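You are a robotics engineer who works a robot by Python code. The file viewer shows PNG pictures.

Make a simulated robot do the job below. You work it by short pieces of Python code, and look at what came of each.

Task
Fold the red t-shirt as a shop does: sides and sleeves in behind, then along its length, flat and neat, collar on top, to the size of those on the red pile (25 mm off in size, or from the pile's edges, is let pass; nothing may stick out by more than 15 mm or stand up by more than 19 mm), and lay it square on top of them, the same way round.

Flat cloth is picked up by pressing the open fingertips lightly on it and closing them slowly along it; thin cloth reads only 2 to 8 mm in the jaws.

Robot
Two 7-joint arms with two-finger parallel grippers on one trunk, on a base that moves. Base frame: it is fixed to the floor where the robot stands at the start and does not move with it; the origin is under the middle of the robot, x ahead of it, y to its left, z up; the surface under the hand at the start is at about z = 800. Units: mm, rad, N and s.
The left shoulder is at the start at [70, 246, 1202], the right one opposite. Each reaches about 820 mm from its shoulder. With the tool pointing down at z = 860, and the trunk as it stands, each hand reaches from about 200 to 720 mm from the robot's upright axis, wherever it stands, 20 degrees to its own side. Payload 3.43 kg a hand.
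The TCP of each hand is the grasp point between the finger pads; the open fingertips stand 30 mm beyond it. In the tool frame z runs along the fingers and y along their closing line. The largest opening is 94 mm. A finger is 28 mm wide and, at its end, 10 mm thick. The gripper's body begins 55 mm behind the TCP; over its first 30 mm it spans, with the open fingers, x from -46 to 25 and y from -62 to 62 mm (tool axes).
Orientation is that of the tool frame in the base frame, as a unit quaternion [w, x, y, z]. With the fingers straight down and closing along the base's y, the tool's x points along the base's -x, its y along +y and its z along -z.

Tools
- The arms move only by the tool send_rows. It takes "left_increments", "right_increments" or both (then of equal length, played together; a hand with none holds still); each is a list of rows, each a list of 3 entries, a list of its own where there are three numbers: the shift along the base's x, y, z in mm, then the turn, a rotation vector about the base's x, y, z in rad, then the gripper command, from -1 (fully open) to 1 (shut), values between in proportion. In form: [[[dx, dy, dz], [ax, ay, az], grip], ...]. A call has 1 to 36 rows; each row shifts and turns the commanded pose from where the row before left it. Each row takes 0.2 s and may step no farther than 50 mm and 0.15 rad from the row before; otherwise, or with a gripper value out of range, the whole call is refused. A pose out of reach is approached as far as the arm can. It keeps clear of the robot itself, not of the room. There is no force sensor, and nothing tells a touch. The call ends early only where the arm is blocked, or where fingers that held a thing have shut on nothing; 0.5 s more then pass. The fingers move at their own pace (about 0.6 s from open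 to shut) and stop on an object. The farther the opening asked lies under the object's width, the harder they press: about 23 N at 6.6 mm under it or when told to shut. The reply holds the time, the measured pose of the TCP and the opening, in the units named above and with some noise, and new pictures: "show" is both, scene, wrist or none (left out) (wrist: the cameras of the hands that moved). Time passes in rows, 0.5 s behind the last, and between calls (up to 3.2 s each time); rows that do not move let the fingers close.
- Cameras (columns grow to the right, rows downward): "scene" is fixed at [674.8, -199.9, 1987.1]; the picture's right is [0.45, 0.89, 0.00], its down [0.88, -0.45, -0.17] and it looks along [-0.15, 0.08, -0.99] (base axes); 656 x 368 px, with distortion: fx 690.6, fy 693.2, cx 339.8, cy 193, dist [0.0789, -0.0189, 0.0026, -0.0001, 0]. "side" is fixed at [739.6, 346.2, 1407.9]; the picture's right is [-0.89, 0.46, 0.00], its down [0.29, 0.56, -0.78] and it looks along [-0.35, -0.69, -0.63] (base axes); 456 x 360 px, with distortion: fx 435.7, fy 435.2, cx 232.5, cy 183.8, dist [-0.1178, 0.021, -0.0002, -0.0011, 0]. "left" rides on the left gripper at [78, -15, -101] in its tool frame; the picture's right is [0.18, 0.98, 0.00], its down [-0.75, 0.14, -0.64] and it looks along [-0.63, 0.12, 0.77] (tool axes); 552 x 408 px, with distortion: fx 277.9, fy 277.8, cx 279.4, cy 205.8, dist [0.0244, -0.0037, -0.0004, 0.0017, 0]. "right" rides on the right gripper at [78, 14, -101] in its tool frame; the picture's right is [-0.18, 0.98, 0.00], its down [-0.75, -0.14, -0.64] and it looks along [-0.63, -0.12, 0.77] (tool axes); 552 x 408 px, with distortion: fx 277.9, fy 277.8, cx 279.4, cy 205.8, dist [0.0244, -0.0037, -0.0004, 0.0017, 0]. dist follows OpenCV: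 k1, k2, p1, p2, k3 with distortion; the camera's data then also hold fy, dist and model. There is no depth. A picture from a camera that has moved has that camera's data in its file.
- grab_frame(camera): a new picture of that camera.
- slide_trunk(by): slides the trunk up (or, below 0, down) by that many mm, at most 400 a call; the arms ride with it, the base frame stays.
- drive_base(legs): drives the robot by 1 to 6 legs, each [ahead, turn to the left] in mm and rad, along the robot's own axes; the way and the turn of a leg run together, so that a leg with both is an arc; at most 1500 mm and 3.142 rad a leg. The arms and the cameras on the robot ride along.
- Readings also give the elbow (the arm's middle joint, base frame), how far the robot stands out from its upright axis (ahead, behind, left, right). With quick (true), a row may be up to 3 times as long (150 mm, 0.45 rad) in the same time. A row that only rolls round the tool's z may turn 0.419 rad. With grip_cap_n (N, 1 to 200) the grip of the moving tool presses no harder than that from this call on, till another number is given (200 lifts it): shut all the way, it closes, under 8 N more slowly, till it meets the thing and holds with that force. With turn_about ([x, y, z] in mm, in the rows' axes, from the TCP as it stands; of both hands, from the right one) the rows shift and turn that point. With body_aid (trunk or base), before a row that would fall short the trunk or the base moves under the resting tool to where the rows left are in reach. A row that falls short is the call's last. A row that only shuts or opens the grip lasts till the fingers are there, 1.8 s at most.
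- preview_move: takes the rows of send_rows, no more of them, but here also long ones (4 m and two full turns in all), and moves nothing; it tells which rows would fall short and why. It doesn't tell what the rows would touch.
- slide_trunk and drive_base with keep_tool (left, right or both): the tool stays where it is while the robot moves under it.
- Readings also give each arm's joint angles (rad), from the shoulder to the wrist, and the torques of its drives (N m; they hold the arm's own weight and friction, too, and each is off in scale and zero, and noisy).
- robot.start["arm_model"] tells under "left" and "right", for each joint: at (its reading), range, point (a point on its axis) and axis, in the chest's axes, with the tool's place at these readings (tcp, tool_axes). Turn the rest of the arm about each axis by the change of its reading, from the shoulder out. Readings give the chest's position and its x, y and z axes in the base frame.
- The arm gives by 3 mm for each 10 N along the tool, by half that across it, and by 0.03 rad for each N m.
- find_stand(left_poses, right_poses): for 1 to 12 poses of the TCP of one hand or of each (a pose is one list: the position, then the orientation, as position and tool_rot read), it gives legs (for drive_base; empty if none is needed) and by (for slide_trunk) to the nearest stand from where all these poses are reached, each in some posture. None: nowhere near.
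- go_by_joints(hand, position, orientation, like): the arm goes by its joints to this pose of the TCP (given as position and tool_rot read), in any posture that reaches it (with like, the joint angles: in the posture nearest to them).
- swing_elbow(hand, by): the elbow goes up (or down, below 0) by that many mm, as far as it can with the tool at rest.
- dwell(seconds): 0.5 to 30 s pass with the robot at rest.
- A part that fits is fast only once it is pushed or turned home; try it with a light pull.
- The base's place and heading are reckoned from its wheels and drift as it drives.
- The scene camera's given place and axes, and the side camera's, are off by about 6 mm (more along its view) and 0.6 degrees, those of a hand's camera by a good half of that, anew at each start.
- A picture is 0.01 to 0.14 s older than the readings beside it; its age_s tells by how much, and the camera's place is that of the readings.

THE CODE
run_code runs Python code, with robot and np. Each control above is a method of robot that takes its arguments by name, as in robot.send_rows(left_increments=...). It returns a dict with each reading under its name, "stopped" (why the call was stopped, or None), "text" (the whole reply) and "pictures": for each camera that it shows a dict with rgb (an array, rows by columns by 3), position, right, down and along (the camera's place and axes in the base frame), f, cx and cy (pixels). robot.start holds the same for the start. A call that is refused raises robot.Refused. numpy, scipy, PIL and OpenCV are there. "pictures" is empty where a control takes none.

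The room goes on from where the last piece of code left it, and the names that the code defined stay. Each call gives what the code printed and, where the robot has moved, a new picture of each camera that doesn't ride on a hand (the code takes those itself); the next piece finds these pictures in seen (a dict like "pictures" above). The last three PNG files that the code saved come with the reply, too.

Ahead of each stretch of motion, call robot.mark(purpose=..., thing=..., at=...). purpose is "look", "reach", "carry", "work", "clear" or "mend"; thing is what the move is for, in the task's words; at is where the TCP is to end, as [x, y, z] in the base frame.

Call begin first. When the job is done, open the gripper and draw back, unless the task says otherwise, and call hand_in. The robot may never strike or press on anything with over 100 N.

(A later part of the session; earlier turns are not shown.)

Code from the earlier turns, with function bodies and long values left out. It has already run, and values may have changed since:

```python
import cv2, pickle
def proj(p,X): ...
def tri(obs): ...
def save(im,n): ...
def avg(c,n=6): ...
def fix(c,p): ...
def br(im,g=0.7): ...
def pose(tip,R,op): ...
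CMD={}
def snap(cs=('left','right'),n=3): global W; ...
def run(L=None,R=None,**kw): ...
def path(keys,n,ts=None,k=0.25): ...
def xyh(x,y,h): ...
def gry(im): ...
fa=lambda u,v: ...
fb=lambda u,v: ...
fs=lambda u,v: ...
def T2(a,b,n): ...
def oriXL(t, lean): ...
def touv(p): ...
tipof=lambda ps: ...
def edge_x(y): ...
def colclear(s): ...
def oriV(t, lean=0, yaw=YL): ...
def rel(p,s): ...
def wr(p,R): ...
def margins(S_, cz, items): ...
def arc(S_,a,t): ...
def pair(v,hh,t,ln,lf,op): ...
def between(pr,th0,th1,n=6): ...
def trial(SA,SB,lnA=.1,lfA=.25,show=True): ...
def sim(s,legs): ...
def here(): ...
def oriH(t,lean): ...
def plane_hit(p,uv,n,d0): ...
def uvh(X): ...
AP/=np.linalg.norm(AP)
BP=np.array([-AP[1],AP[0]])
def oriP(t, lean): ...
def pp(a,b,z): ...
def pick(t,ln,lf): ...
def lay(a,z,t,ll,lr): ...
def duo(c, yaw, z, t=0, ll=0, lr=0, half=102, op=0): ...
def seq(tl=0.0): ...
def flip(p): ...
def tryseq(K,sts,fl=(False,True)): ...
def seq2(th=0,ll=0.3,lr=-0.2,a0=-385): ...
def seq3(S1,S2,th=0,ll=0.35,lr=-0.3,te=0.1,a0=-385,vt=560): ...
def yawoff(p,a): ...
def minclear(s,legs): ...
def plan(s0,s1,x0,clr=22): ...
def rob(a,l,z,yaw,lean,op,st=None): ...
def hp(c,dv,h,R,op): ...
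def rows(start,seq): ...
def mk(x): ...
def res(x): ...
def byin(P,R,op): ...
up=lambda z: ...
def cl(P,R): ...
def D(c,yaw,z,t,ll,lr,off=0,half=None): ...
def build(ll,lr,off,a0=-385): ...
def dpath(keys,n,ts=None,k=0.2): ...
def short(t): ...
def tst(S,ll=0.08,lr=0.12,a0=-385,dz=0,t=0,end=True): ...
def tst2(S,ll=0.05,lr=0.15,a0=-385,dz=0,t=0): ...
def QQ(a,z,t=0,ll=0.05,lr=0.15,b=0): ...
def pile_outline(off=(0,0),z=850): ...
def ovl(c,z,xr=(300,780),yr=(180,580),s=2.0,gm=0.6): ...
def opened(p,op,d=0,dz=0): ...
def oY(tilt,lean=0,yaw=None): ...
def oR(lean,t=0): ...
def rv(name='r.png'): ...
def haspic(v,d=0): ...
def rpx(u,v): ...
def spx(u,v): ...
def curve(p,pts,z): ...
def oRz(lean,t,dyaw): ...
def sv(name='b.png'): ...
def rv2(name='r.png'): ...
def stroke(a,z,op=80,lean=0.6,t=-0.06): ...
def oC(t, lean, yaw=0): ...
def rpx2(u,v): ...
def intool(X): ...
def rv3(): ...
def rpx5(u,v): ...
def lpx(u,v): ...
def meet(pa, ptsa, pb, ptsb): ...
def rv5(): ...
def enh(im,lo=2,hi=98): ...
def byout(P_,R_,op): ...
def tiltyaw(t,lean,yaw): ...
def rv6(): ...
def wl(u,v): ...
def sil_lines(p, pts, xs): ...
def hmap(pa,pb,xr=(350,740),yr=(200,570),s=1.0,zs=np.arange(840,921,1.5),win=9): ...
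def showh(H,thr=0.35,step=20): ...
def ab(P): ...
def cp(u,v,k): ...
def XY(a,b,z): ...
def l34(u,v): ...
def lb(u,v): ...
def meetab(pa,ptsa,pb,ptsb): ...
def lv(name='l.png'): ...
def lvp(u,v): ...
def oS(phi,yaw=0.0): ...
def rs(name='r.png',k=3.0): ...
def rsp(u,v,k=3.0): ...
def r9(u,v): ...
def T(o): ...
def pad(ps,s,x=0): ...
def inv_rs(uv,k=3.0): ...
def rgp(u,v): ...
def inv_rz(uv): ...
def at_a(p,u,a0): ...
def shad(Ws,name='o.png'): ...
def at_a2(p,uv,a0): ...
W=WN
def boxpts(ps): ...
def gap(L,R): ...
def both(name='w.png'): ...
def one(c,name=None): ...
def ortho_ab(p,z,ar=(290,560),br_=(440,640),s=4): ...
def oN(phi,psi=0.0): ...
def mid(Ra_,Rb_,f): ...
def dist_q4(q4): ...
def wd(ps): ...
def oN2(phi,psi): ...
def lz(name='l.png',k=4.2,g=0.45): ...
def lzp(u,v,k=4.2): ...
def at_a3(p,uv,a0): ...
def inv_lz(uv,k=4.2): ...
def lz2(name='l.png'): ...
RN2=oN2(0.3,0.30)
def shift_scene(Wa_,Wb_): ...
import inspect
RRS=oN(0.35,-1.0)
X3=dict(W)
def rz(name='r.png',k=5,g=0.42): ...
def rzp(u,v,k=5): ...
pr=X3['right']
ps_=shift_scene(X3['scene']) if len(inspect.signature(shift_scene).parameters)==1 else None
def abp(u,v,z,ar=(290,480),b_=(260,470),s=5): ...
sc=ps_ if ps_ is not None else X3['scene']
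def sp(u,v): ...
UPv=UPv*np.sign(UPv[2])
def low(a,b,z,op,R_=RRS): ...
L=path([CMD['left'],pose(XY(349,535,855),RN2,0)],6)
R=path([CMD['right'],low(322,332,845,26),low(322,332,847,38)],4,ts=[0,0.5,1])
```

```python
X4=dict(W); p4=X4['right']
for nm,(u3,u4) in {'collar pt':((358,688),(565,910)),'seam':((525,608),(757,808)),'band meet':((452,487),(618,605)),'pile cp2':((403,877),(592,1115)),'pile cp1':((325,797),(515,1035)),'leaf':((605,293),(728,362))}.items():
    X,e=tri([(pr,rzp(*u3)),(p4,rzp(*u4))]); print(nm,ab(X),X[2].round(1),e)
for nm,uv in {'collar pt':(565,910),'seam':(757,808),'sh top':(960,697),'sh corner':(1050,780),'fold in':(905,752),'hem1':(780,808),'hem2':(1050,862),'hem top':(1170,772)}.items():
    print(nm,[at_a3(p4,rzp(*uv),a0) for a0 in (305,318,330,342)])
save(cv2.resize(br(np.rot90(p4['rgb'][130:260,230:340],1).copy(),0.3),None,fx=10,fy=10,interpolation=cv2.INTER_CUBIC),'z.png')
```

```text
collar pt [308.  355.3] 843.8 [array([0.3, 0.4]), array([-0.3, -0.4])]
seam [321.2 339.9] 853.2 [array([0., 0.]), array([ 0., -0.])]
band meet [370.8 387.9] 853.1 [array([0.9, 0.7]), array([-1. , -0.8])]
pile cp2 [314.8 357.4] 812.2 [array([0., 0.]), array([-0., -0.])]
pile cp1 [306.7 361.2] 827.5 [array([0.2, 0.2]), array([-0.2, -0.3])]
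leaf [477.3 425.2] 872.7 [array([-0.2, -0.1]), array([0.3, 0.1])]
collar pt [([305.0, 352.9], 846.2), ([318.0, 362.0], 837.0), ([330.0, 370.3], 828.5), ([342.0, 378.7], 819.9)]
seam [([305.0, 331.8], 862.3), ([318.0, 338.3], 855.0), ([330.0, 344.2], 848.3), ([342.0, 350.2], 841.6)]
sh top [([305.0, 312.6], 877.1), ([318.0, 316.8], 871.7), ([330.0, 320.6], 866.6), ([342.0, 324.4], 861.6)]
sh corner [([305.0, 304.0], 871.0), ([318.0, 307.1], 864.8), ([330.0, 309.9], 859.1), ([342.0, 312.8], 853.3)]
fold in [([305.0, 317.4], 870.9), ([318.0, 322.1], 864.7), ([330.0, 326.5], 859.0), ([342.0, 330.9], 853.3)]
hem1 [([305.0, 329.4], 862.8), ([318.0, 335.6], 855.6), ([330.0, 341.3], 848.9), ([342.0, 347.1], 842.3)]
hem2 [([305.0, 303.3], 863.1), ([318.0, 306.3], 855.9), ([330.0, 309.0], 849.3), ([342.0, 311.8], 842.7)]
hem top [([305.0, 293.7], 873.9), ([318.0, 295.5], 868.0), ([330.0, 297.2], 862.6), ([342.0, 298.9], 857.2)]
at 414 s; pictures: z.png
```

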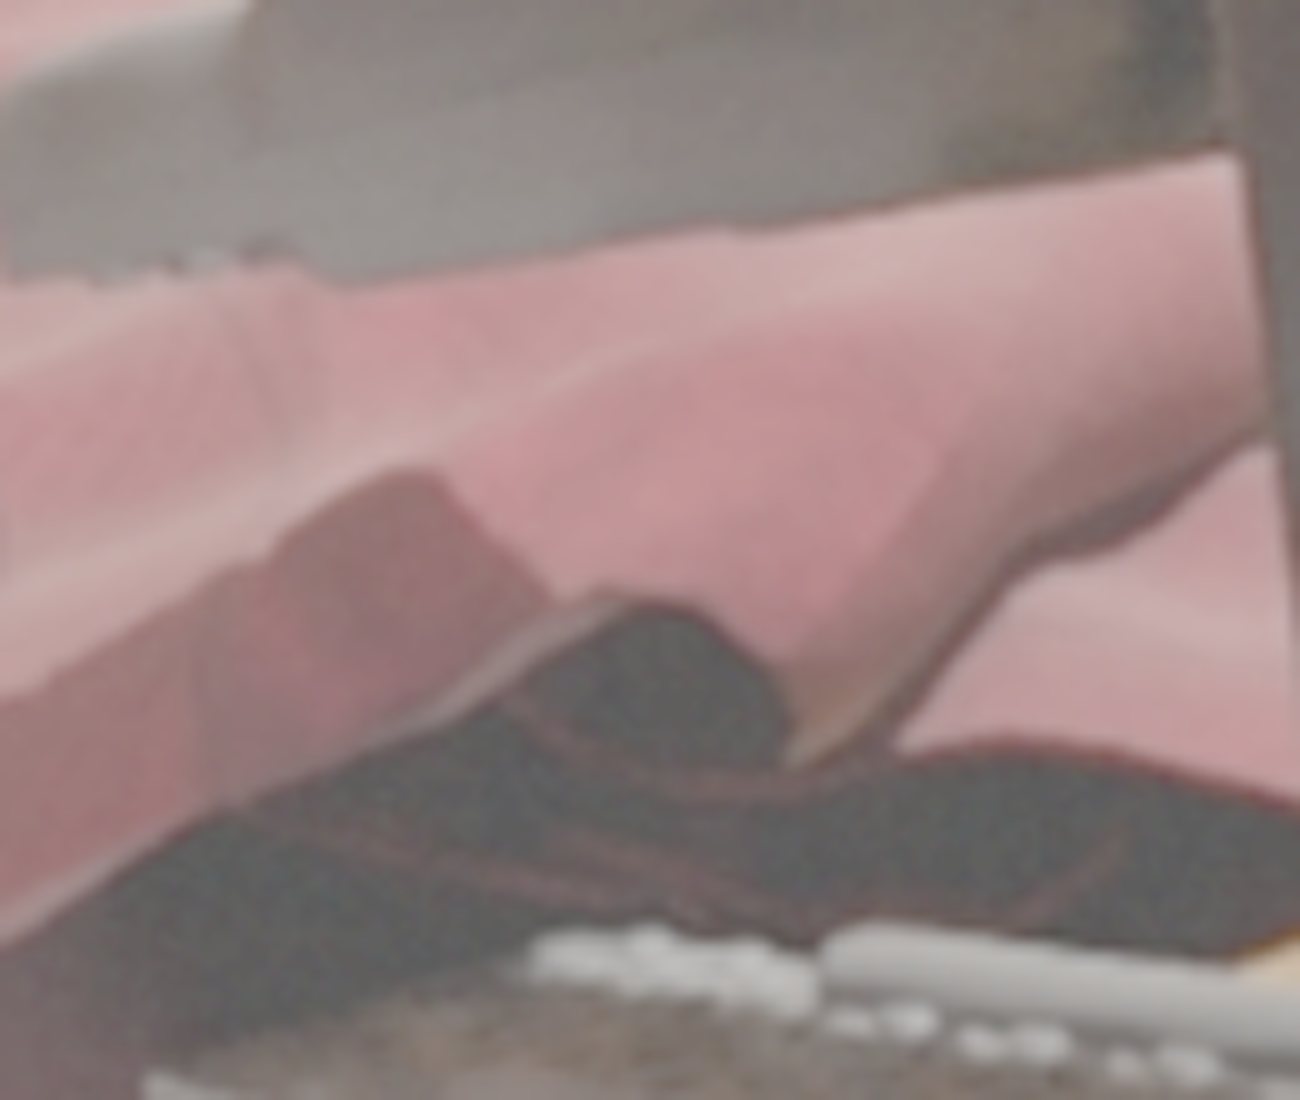

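```python
R=path([CMD['right'],low(324,339,843,38),low(326.5,348,843,38)],3,ts=[0,0.5,1],k=0)+path([low(326.5,348,843,38),low(326.5,348,851,18),low(326.5,348,858,0)],5,ts=[0,0.5,1],k=0)
R+= [R[-1]]*2
robot.mark(purpose='mend',thing='red t-shirt',at=R[-1][0].tolist())
run(None,R); snap(('left','right','scene'),5); rz(); save(ortho_ab(W['scene'],858,(290,480),(260,470),5),'a.png')
```

```text
t 416.3 stopped None base [88.9, 360.3, -0.106] chest [86.8, 362.1, 1254.2]
left [382.0, 503.2, 864.9] err [ 1.1 -0.5  1. ] roterr [ 0.001  0.006 -0.004] open 0.0 q [2.316, 2.26, -0.553, 2.215, 1.689, -0.733, -2.552] tau [-1.84, -2.81, 0.84, 7.1, -0.39, -0.34, 0.06] elb [80.0, 825.0, 1103.0]
right [346.1, 287.9, 867.8] err [ 0.2  0.8 -0.5] roterr [ 0.004 -0.001  0.   ] open 3.6 q [-0.494, 0.843, 2.419, 2.19, -2.541, -0.047, 1.182] tau [0.37, 3.0, 1.41, 8.56, 0.09, 0.75, 0.03] elb [29.0, -84.0, 1061.0]
at 416 s; pictures: scene, side, r.png, a.png
```

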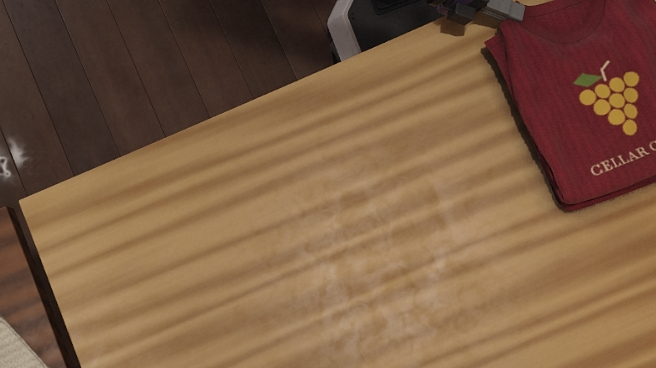

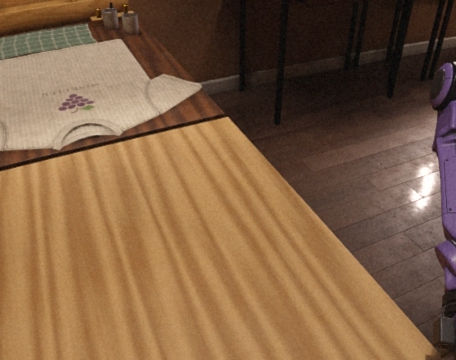

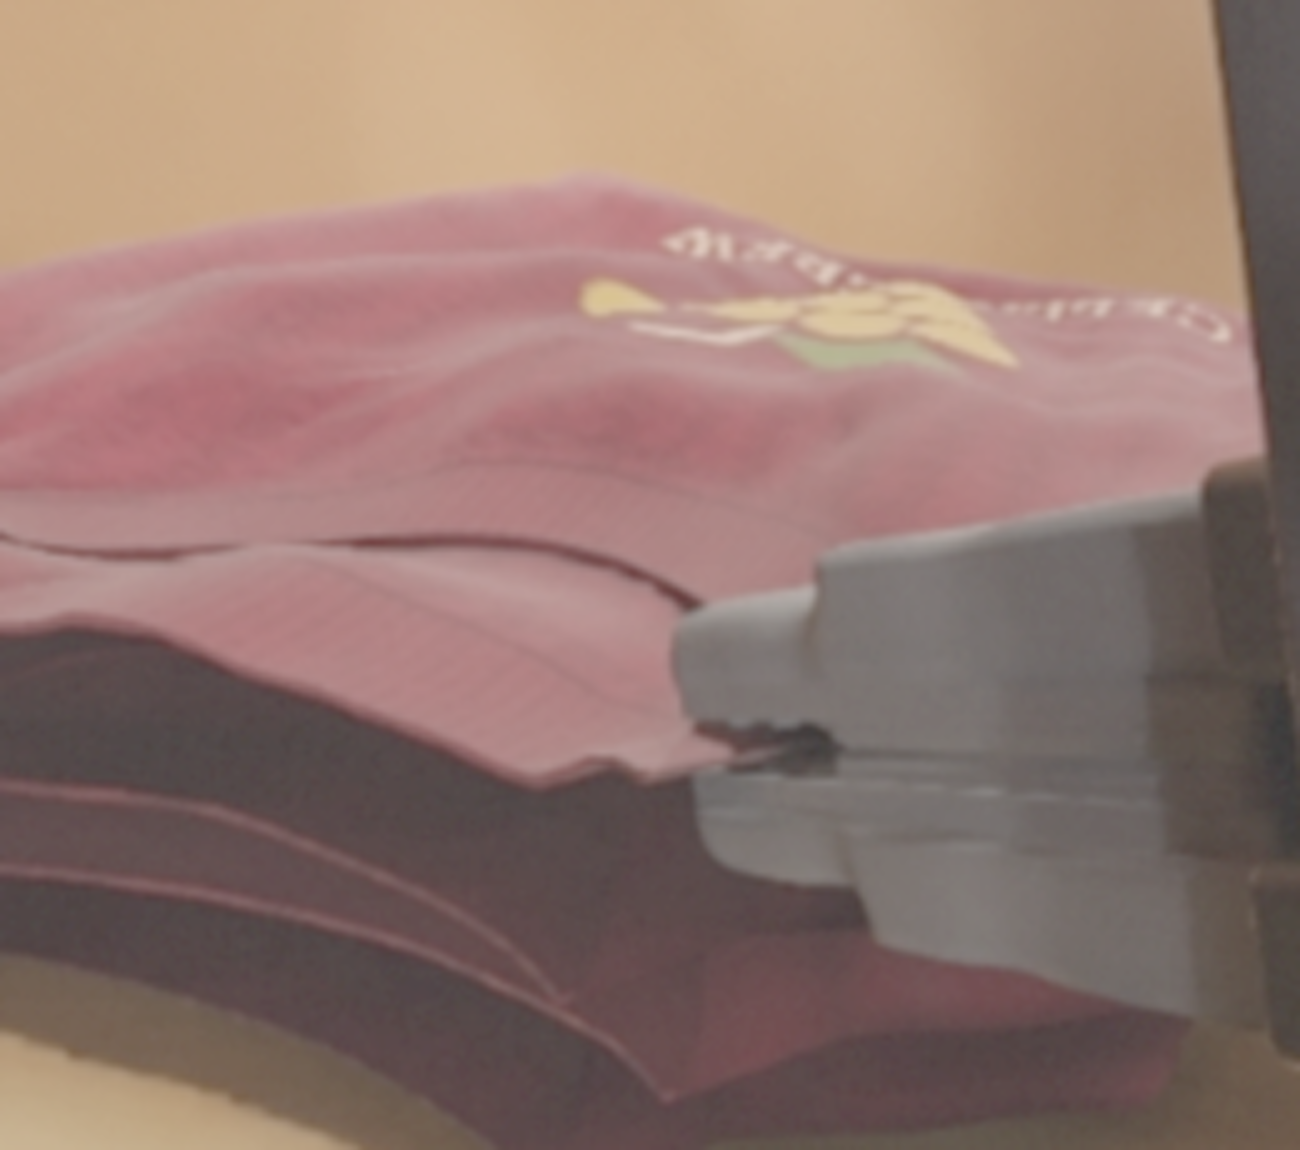

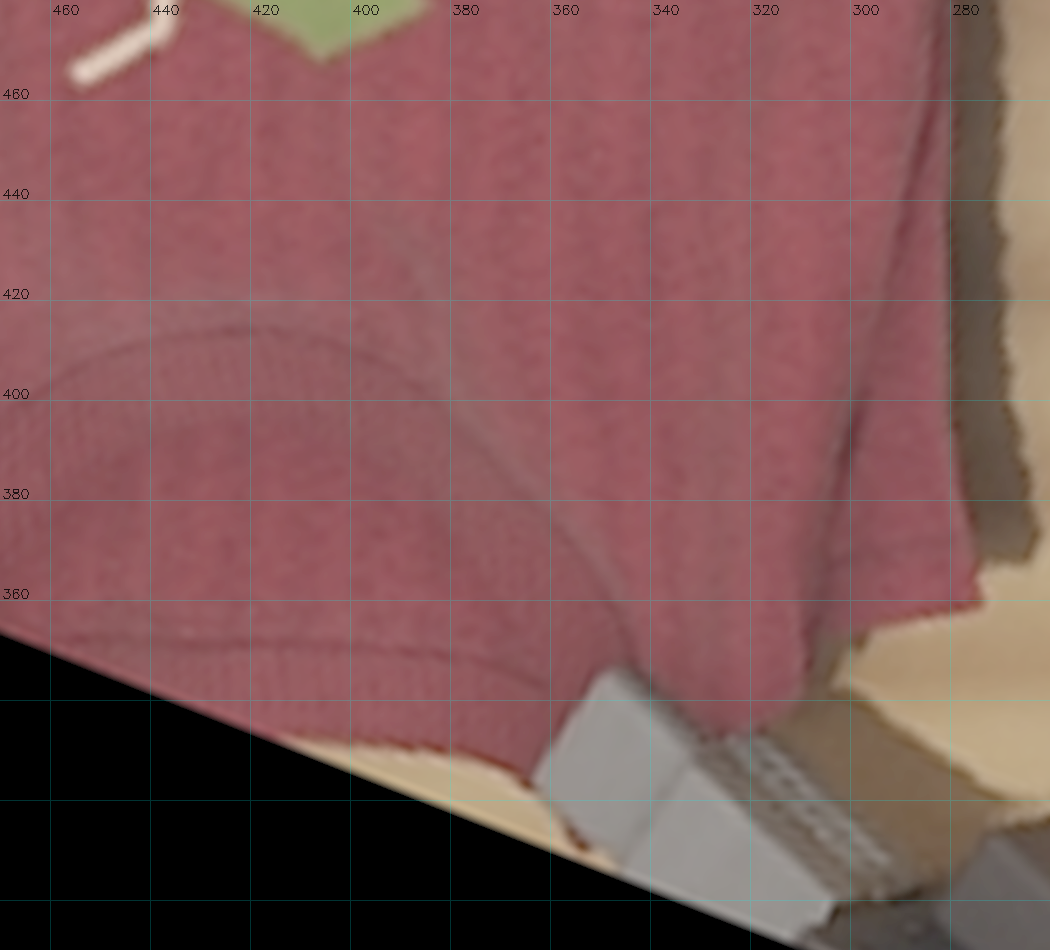

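```python
X5=dict(W)
R=path([CMD['right'],low(327,347,868,0),low(327,339,875,0)],5,ts=[0,0.5,1])
robot.mark(purpose='mend',thing='red t-shirt',at=R[-1][0].tolist())
run(None,R); snap(('left','right','scene'),5); rz(); lz(); save(ortho_ab(W['scene'],858,(290,480),(260,470),5),'a.png'); print(shift_scene(X3,W))
```

```text
t 417.7 stopped None base [88.9, 360.3, -0.106] chest [86.8, 362.0, 1254.2]
left [382.0, 503.2, 864.9] err [ 1.1 -0.5  1. ] roterr [ 0.001  0.006 -0.004] open 0.0 q [2.316, 2.26, -0.553, 2.215, 1.689, -0.733, -2.552] tau [-1.72, -2.95, 0.97, 7.16, -0.36, -0.36, 0.05] elb [80.0, 825.0, 1103.0]
right [344.9, 279.2, 884.5] err [-0.5  1.1 -0.8] roterr [ 0.004 -0.001  0.   ] open 3.6 q [-0.543, 0.883, 2.477, 2.255, -2.52, -0.068, 1.19] tau [0.01, 3.12, 1.72, 8.95, 0.13, 0.82, 0.0] elb [24.0, -92.0, 1073.0]
[(-2.200000047683716, -2.0), (-0.30000001192092896, -0.30000001192092896), (1.2000000476837158, -9.800000190734863), (0.10000000149011612, -3.4000000953674316), (-0.0, -0.20000000298023224)]
at 418 s; pictures: scene, side, r.png, l.png, a.png
```

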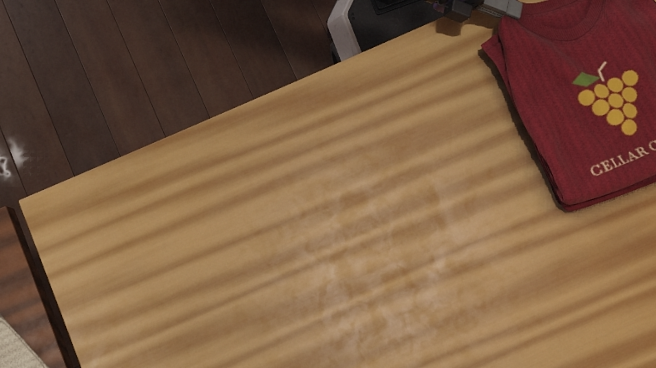

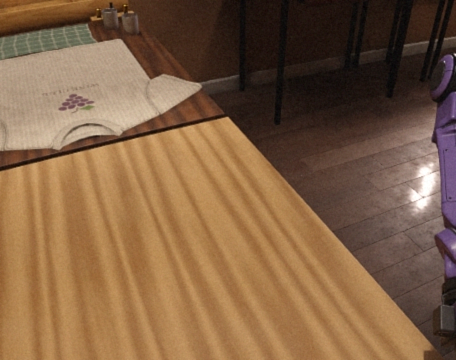

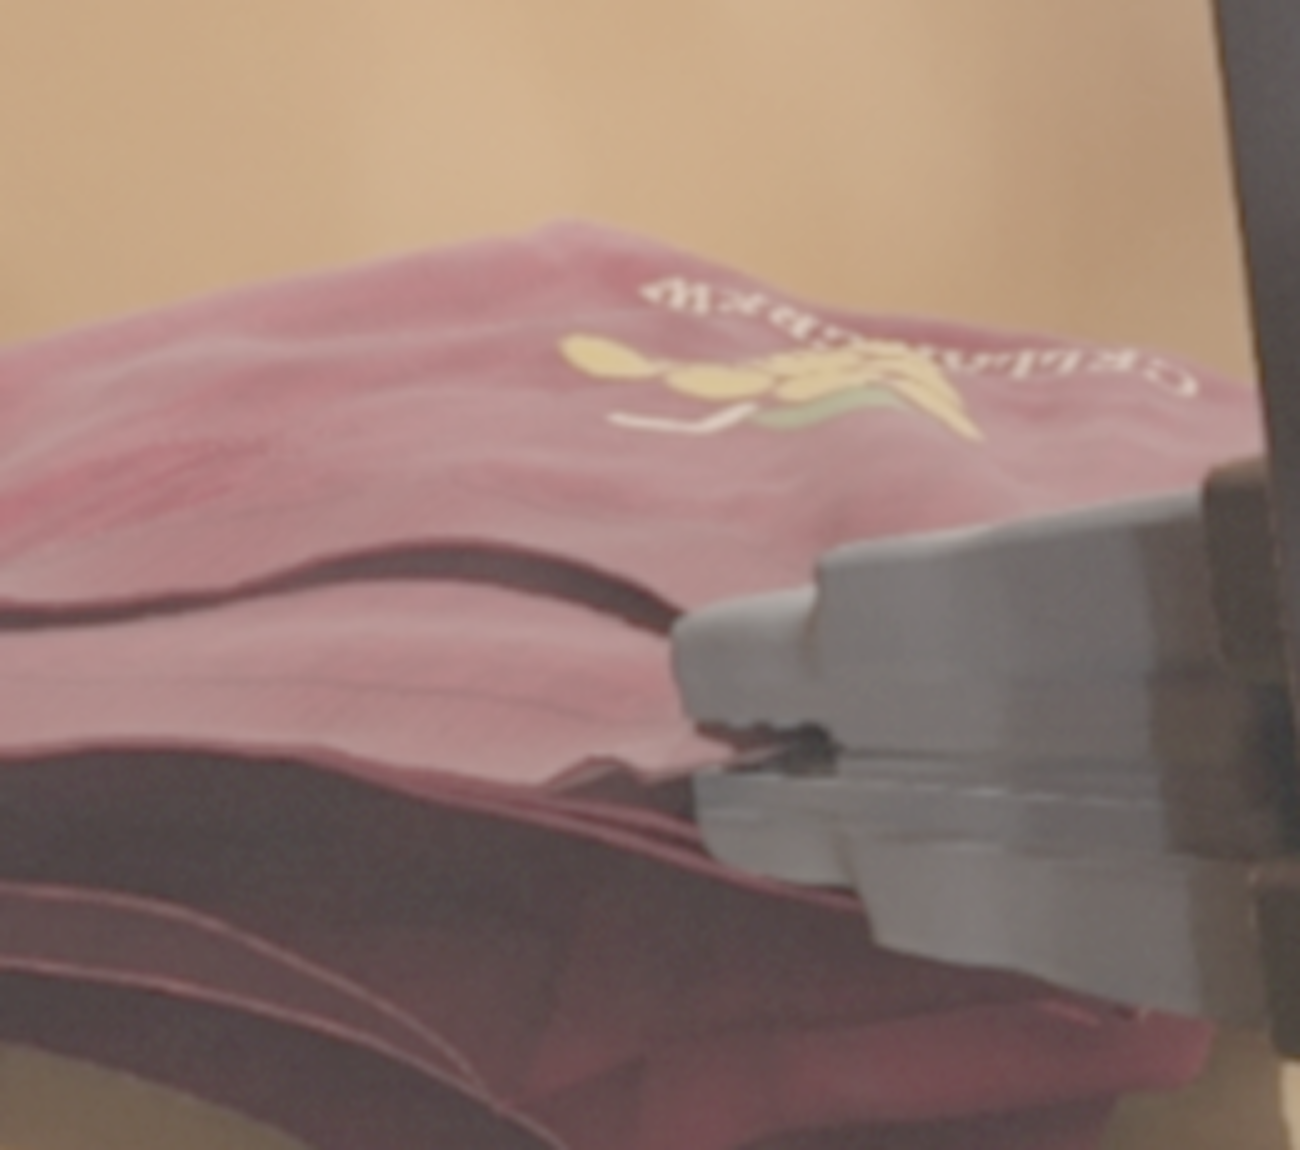

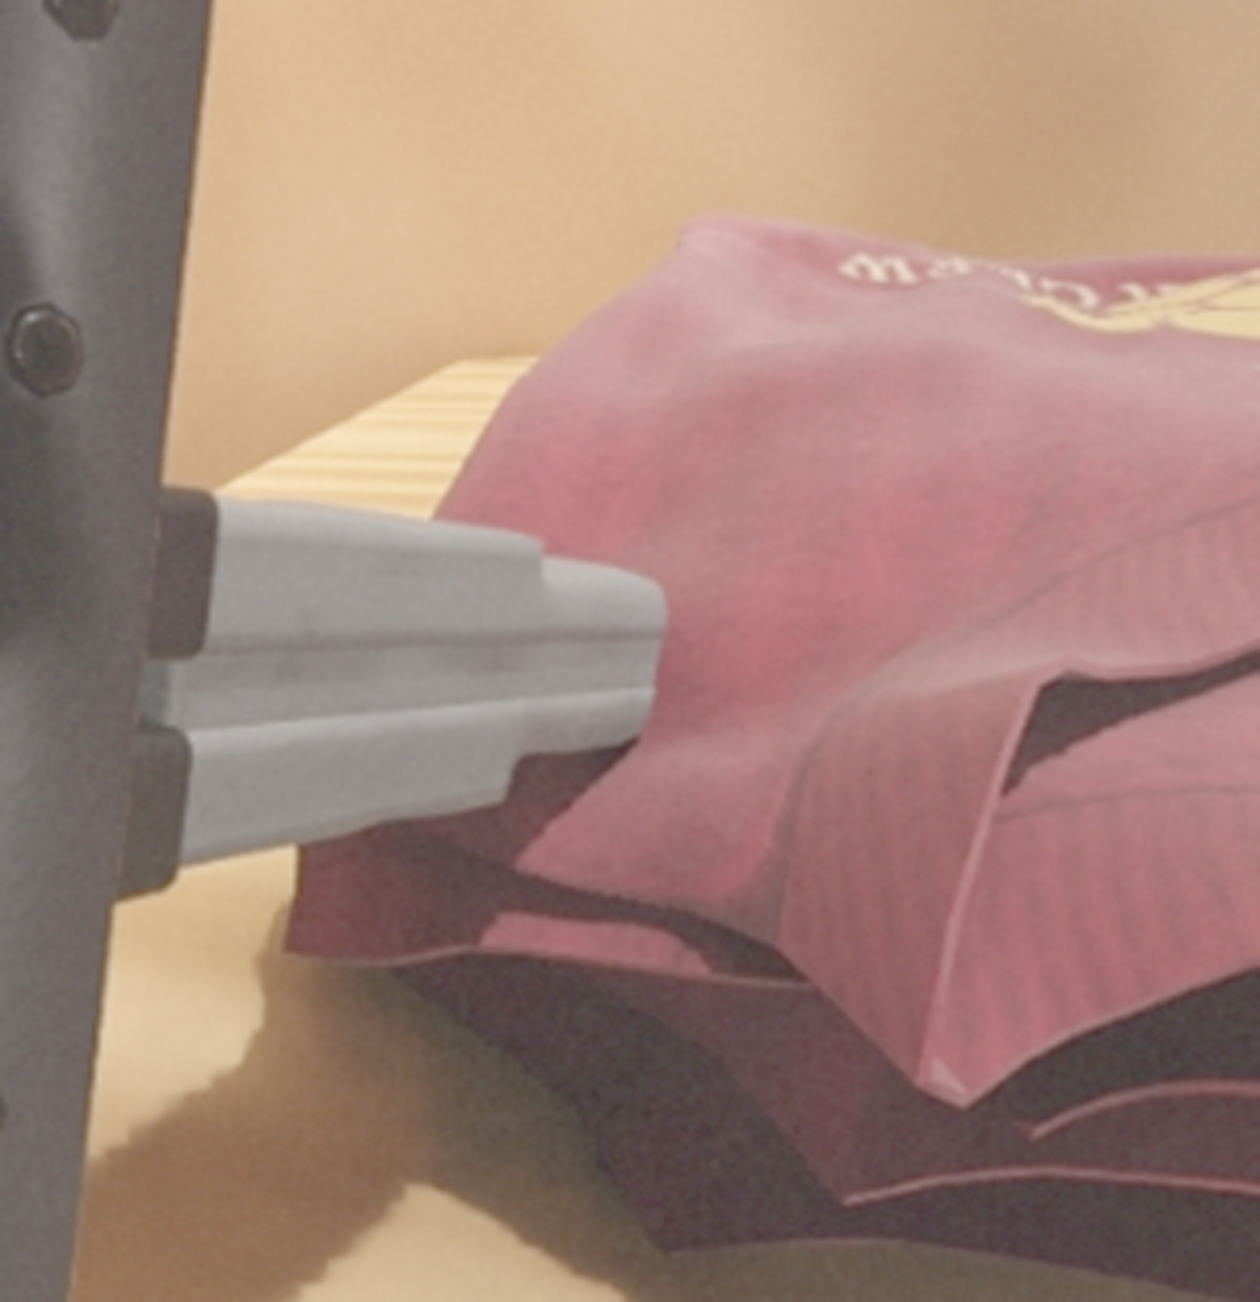

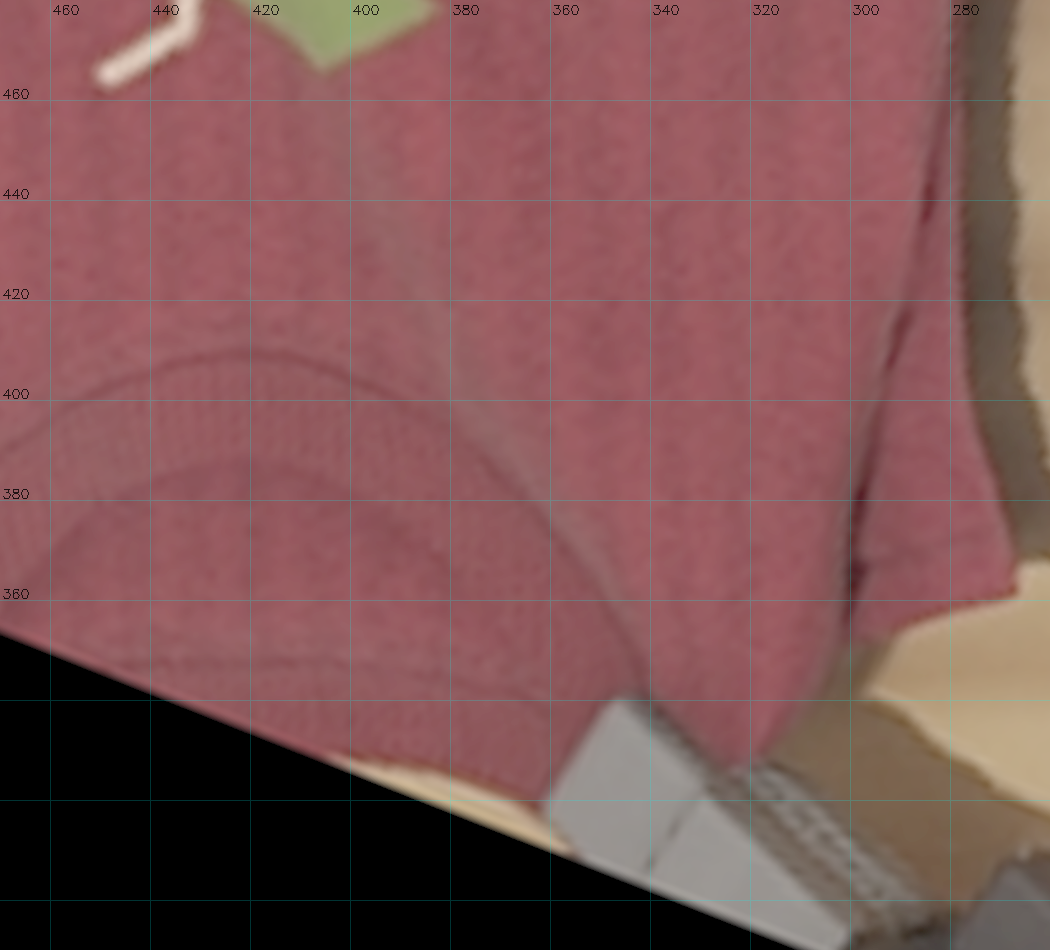

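```python
X6=dict(W); X6['scene']=fix('scene',avg('scene',12)); X6['right']=fix('right',avg('right',12))
def zo(p,z=858,ar=(300,440),b_=(250,380),s=5,gm=1): 
    A,B=np.meshgrid(np.arange(ar[1],ar[0],-1/s),np.arange(b_[1],b_[0],-1/s),indexing='ij')
    P=A[...,None]*np.r_[AP,0]+B[...,None]*np.r_[BP,0]+np.r_[0,0,z]
    uv=proj(p,P).astype(np.float32); im=cv2.remap(p['rgb'],uv[...,0],uv[...,1],cv2.INTER_CUBIC).astype(float)
    g_=np.clip((im[...,0]-30)/110,0,1)*255; im2=np.dstack([g_,np.clip(im[...,1]*2.2,0,255),np.clip(im[...,2]*2.2,0,255)]).astype(np.uint8).copy()
    for a in range(int(np.ceil(ar[0]/20))*20,ar[1],20): y=int((ar[1]-a)*s); cv2.line(im2,(0,y),(12,y),(0,255,255),1); cv2.putText(im2,str(a),(2,y-2),0,0.45,(0,255,255),1)
    for b in range(int(np.ceil(b_[0]/20))*20,b_[1],20): x=int((b_[1]-b)*s); cv2.line(im2,(x,0),(x,12),(0,255,255),1); cv2.putText(im2,str(b),(x+2,14),0,0.45,(0,255,255),1)
    return im2
save(np.hstack([zo(X['scene']) for X in (X4,X5,X6)]),'a.png')
save(cv2.resize(br(np.rot90(X6['right']['rgb'][60:290,170:340],1).copy(),0.3),None,fx=7,fy=7,interpolation=cv2.INTER_CUBIC),'z.png')
```

```text
at 418 s; pictures: a.png, z.png
```

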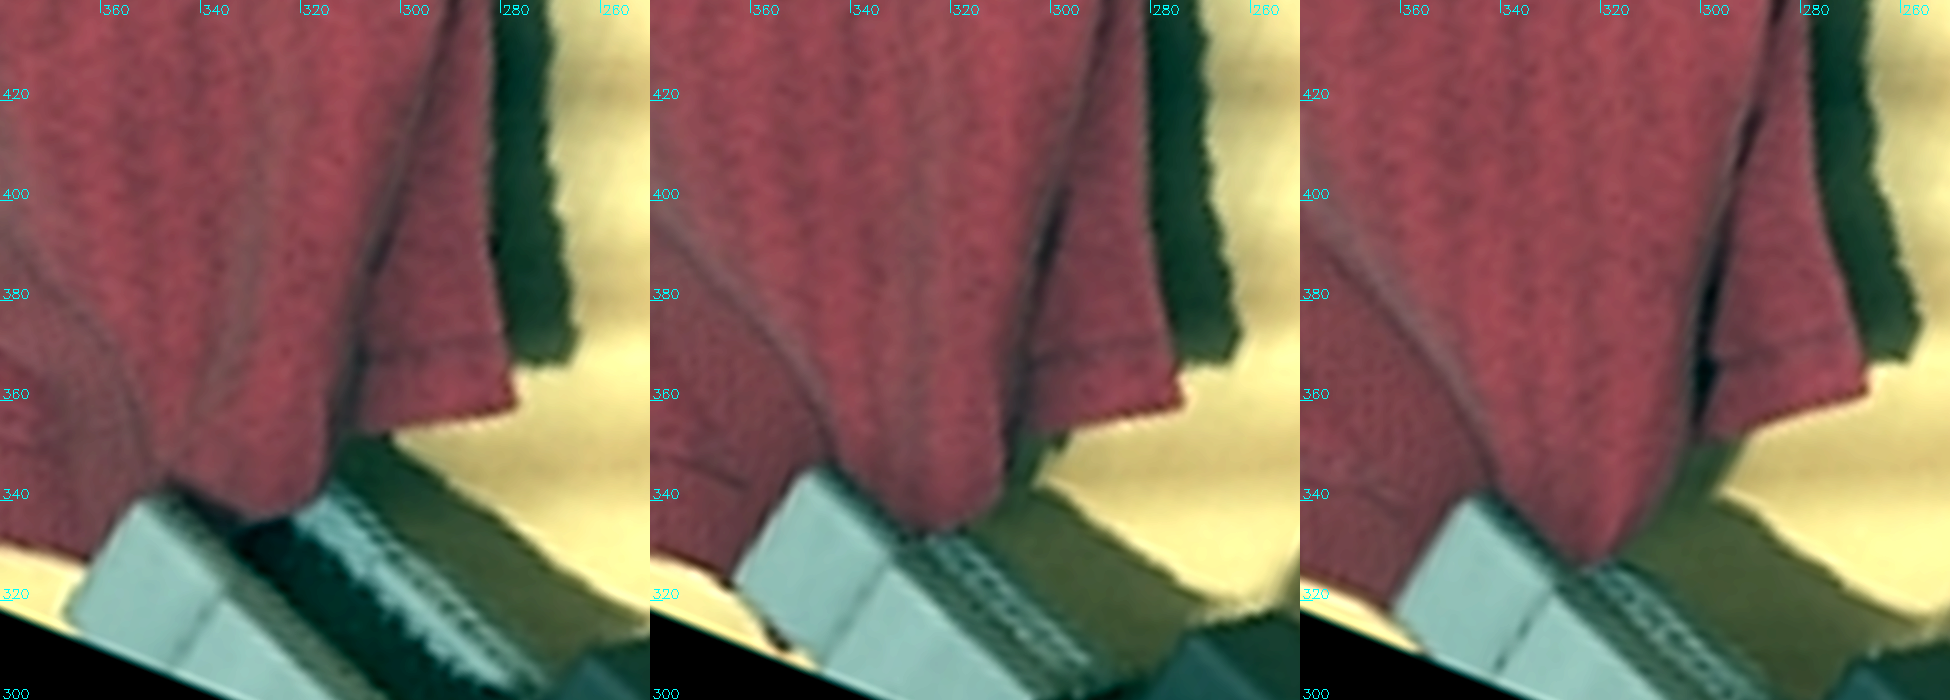

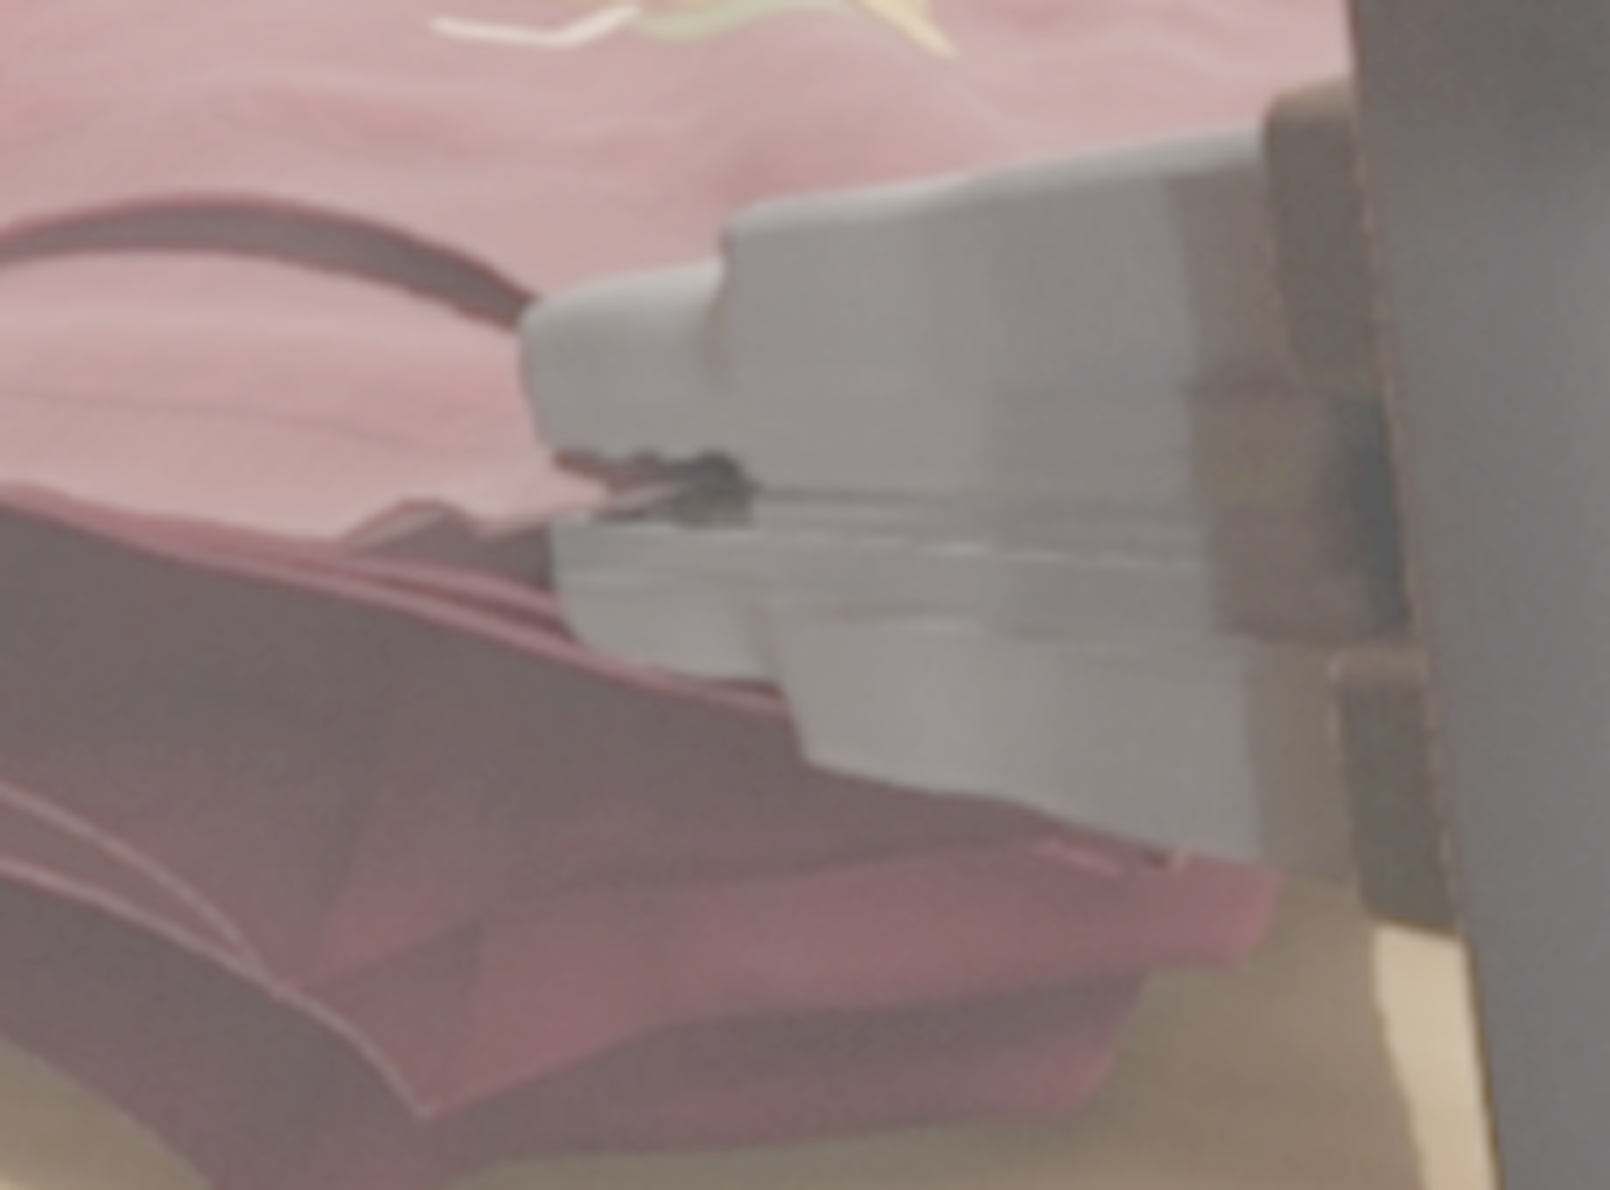

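```python
R=path([CMD['right'],low(330,343,895,0)],4)
robot.mark(purpose='mend',thing='red t-shirt',at=R[-1][0].tolist())
run(None,R); snap(('left','right','scene'),8); X7=dict(W)
save(np.hstack([zo(X['scene']) for X in (X4,X6,X7)]),'a.png')
save(cv2.resize(br(np.rot90(W['right']['rgb'][60:290,150:340],1).copy(),0.35),None,fx=6.5,fy=6.5,interpolation=cv2.INTER_CUBIC),'z.png'); print(shift_scene(X3,W))
```

```text
t 418.9 stopped None base [88.9, 360.3, -0.106] chest [86.8, 362.2, 1254.2]
left [382.0, 503.3, 864.9] err [ 1.1 -0.4  1. ] roterr [ 0.001  0.006 -0.004] open 0.0 q [2.316, 2.26, -0.553, 2.215, 1.689, -0.733, -2.552] tau [-1.71, -2.79, 0.94, 7.25, -0.37, -0.35, 0.06] elb [80.0, 825.0, 1103.0]
right [348.1, 282.6, 904.4] err [-0.7  0.9 -0.9] roterr [ 0.004 -0.001  0.   ] open 3.6 q [-0.583, 0.866, 2.532, 2.32, -2.503, -0.145, 1.206] tau [-0.02, 2.16, 1.75, 9.2, 0.12, 0.65, 0.07] elb [17.0, -89.0, 1073.0]
[(-1.7999999523162842, -1.7999999523162842), (-0.30000001192092896, -0.20000000298023224), (-1.600000023841858, -1.899999976158142), (0.30000001192092896, -1.0), (-0.0, -0.10000000149011612)]
at 419 s; pictures: scene, side, a.png, z.png
```

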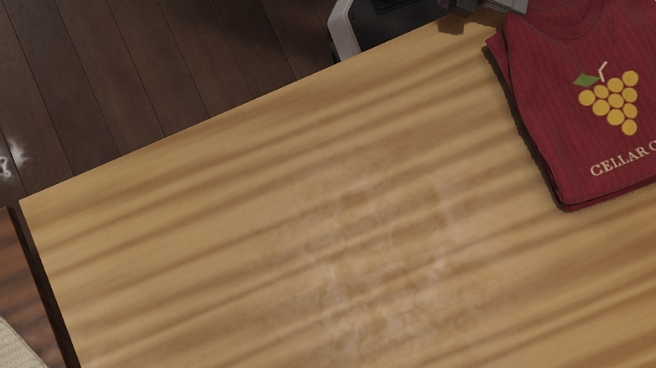

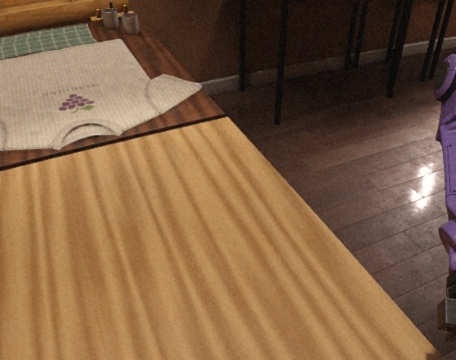

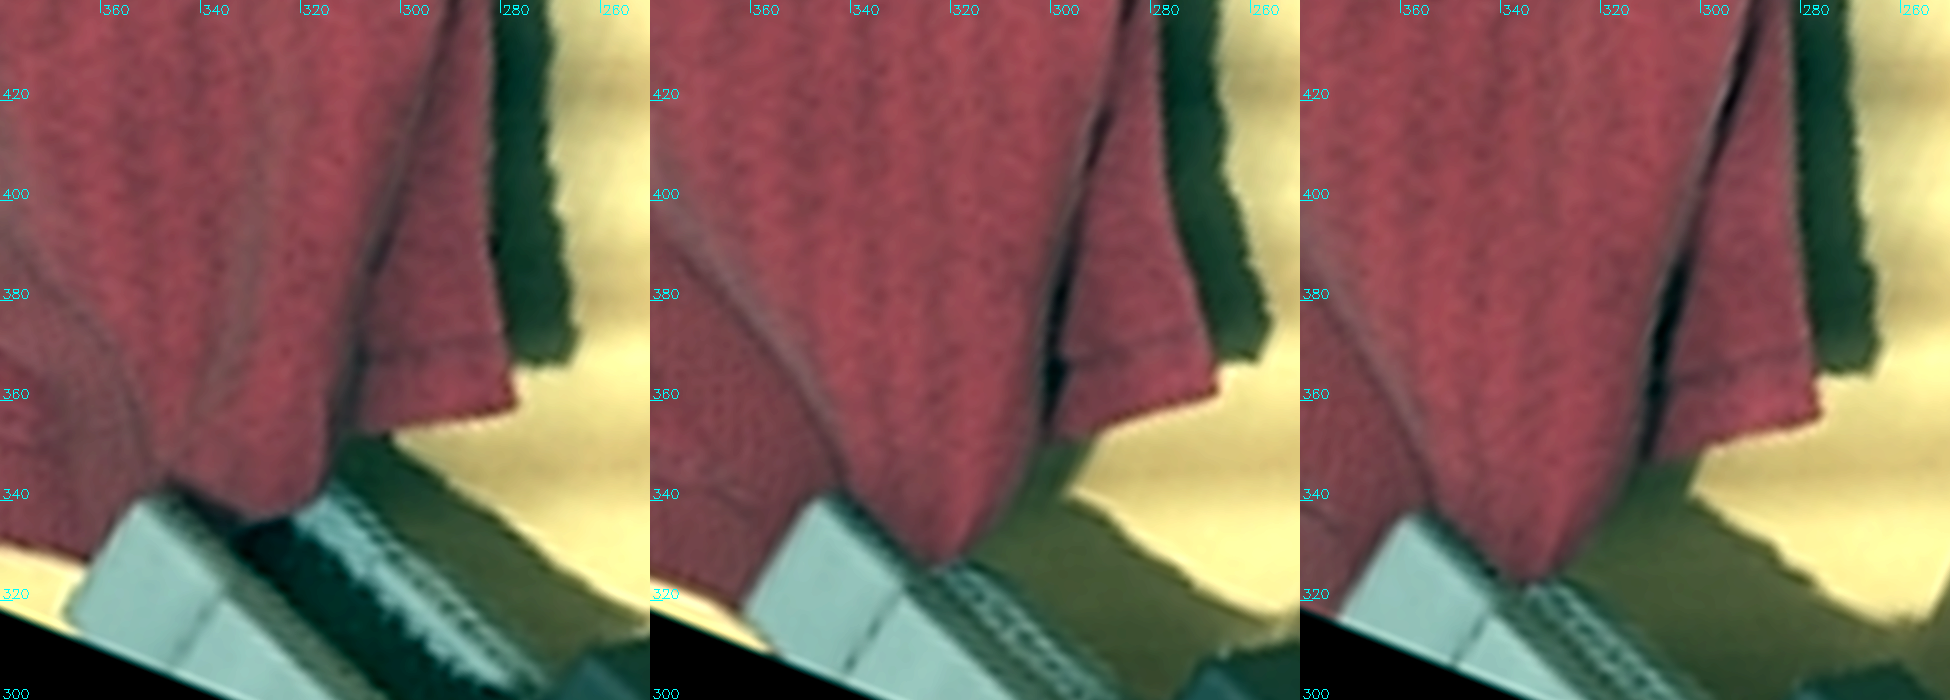

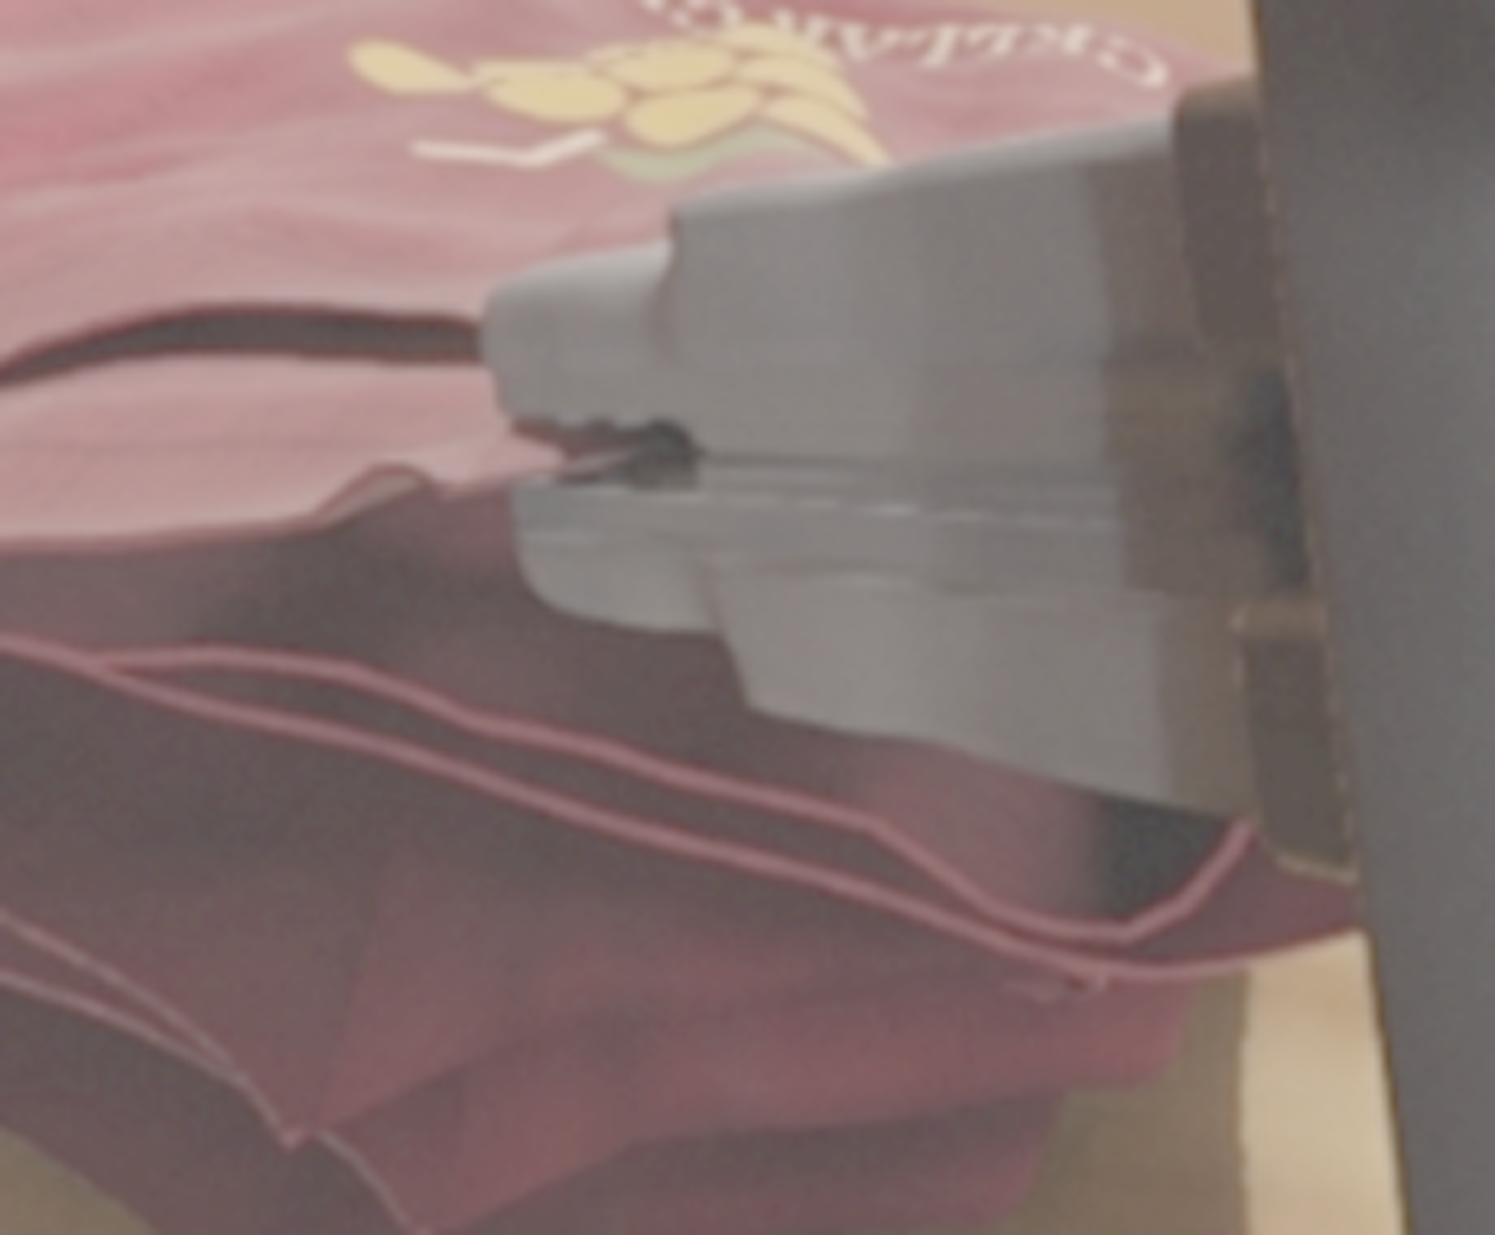

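```python
R=path([CMD['right'],low(328.5,333,889,0),low(326.5,329,876,0),low(326,329,863,0)],7,ts=[0,0.4,0.7,1])
robot.mark(purpose='mend',thing='red t-shirt',at=R[-1][0].tolist())
run(None,R); snap(('left','right','scene'),8); X8=dict(W)
save(np.hstack([zo(X['scene']) for X in (X4,X7,X8)]),'a.png')
save(cv2.resize(br(np.rot90(W['right']['rgb'][0:290,150:400],1).copy(),0.35),None,fx=5,fy=5,interpolation=cv2.INTER_CUBIC),'z.png'); lz(); print(shift_scene(X3,W))
```

```text
t 420.8 stopped None base [88.9, 360.3, -0.106] chest [86.9, 362.2, 1254.2]
left [382.0, 503.2, 864.9] err [ 1.1 -0.5  1. ] roterr [-0.001  0.007 -0.003] open 0.0 q [2.316, 2.26, -0.553, 2.215, 1.689, -0.731, -2.552] tau [-1.53, -2.68, 1.02, 7.01, -0.41, -0.42, 0.09] elb [81.0, 825.0, 1103.0]
right [342.9, 269.1, 873.1] err [-0.4  0.9 -0.2] roterr [ 0.007 -0.002  0.   ] open 3.6 q [-0.513, 0.929, 2.443, 2.22, -2.492, 0.005, 1.157] tau [1.07, 3.69, 1.71, 7.9, 0.04, 0.79, 0.01] elb [33.0, -102.0, 1079.0]
[(-6.699999809265137, -6.0), (-2.0, -0.5), (2.299999952316284, -22.5), (-51.599998474121094, 2.700000047683716), (-0.20000000298023224, -0.4000000059604645)]
at 422 s; pictures: scene, side, a.png, z.png, l.png
```

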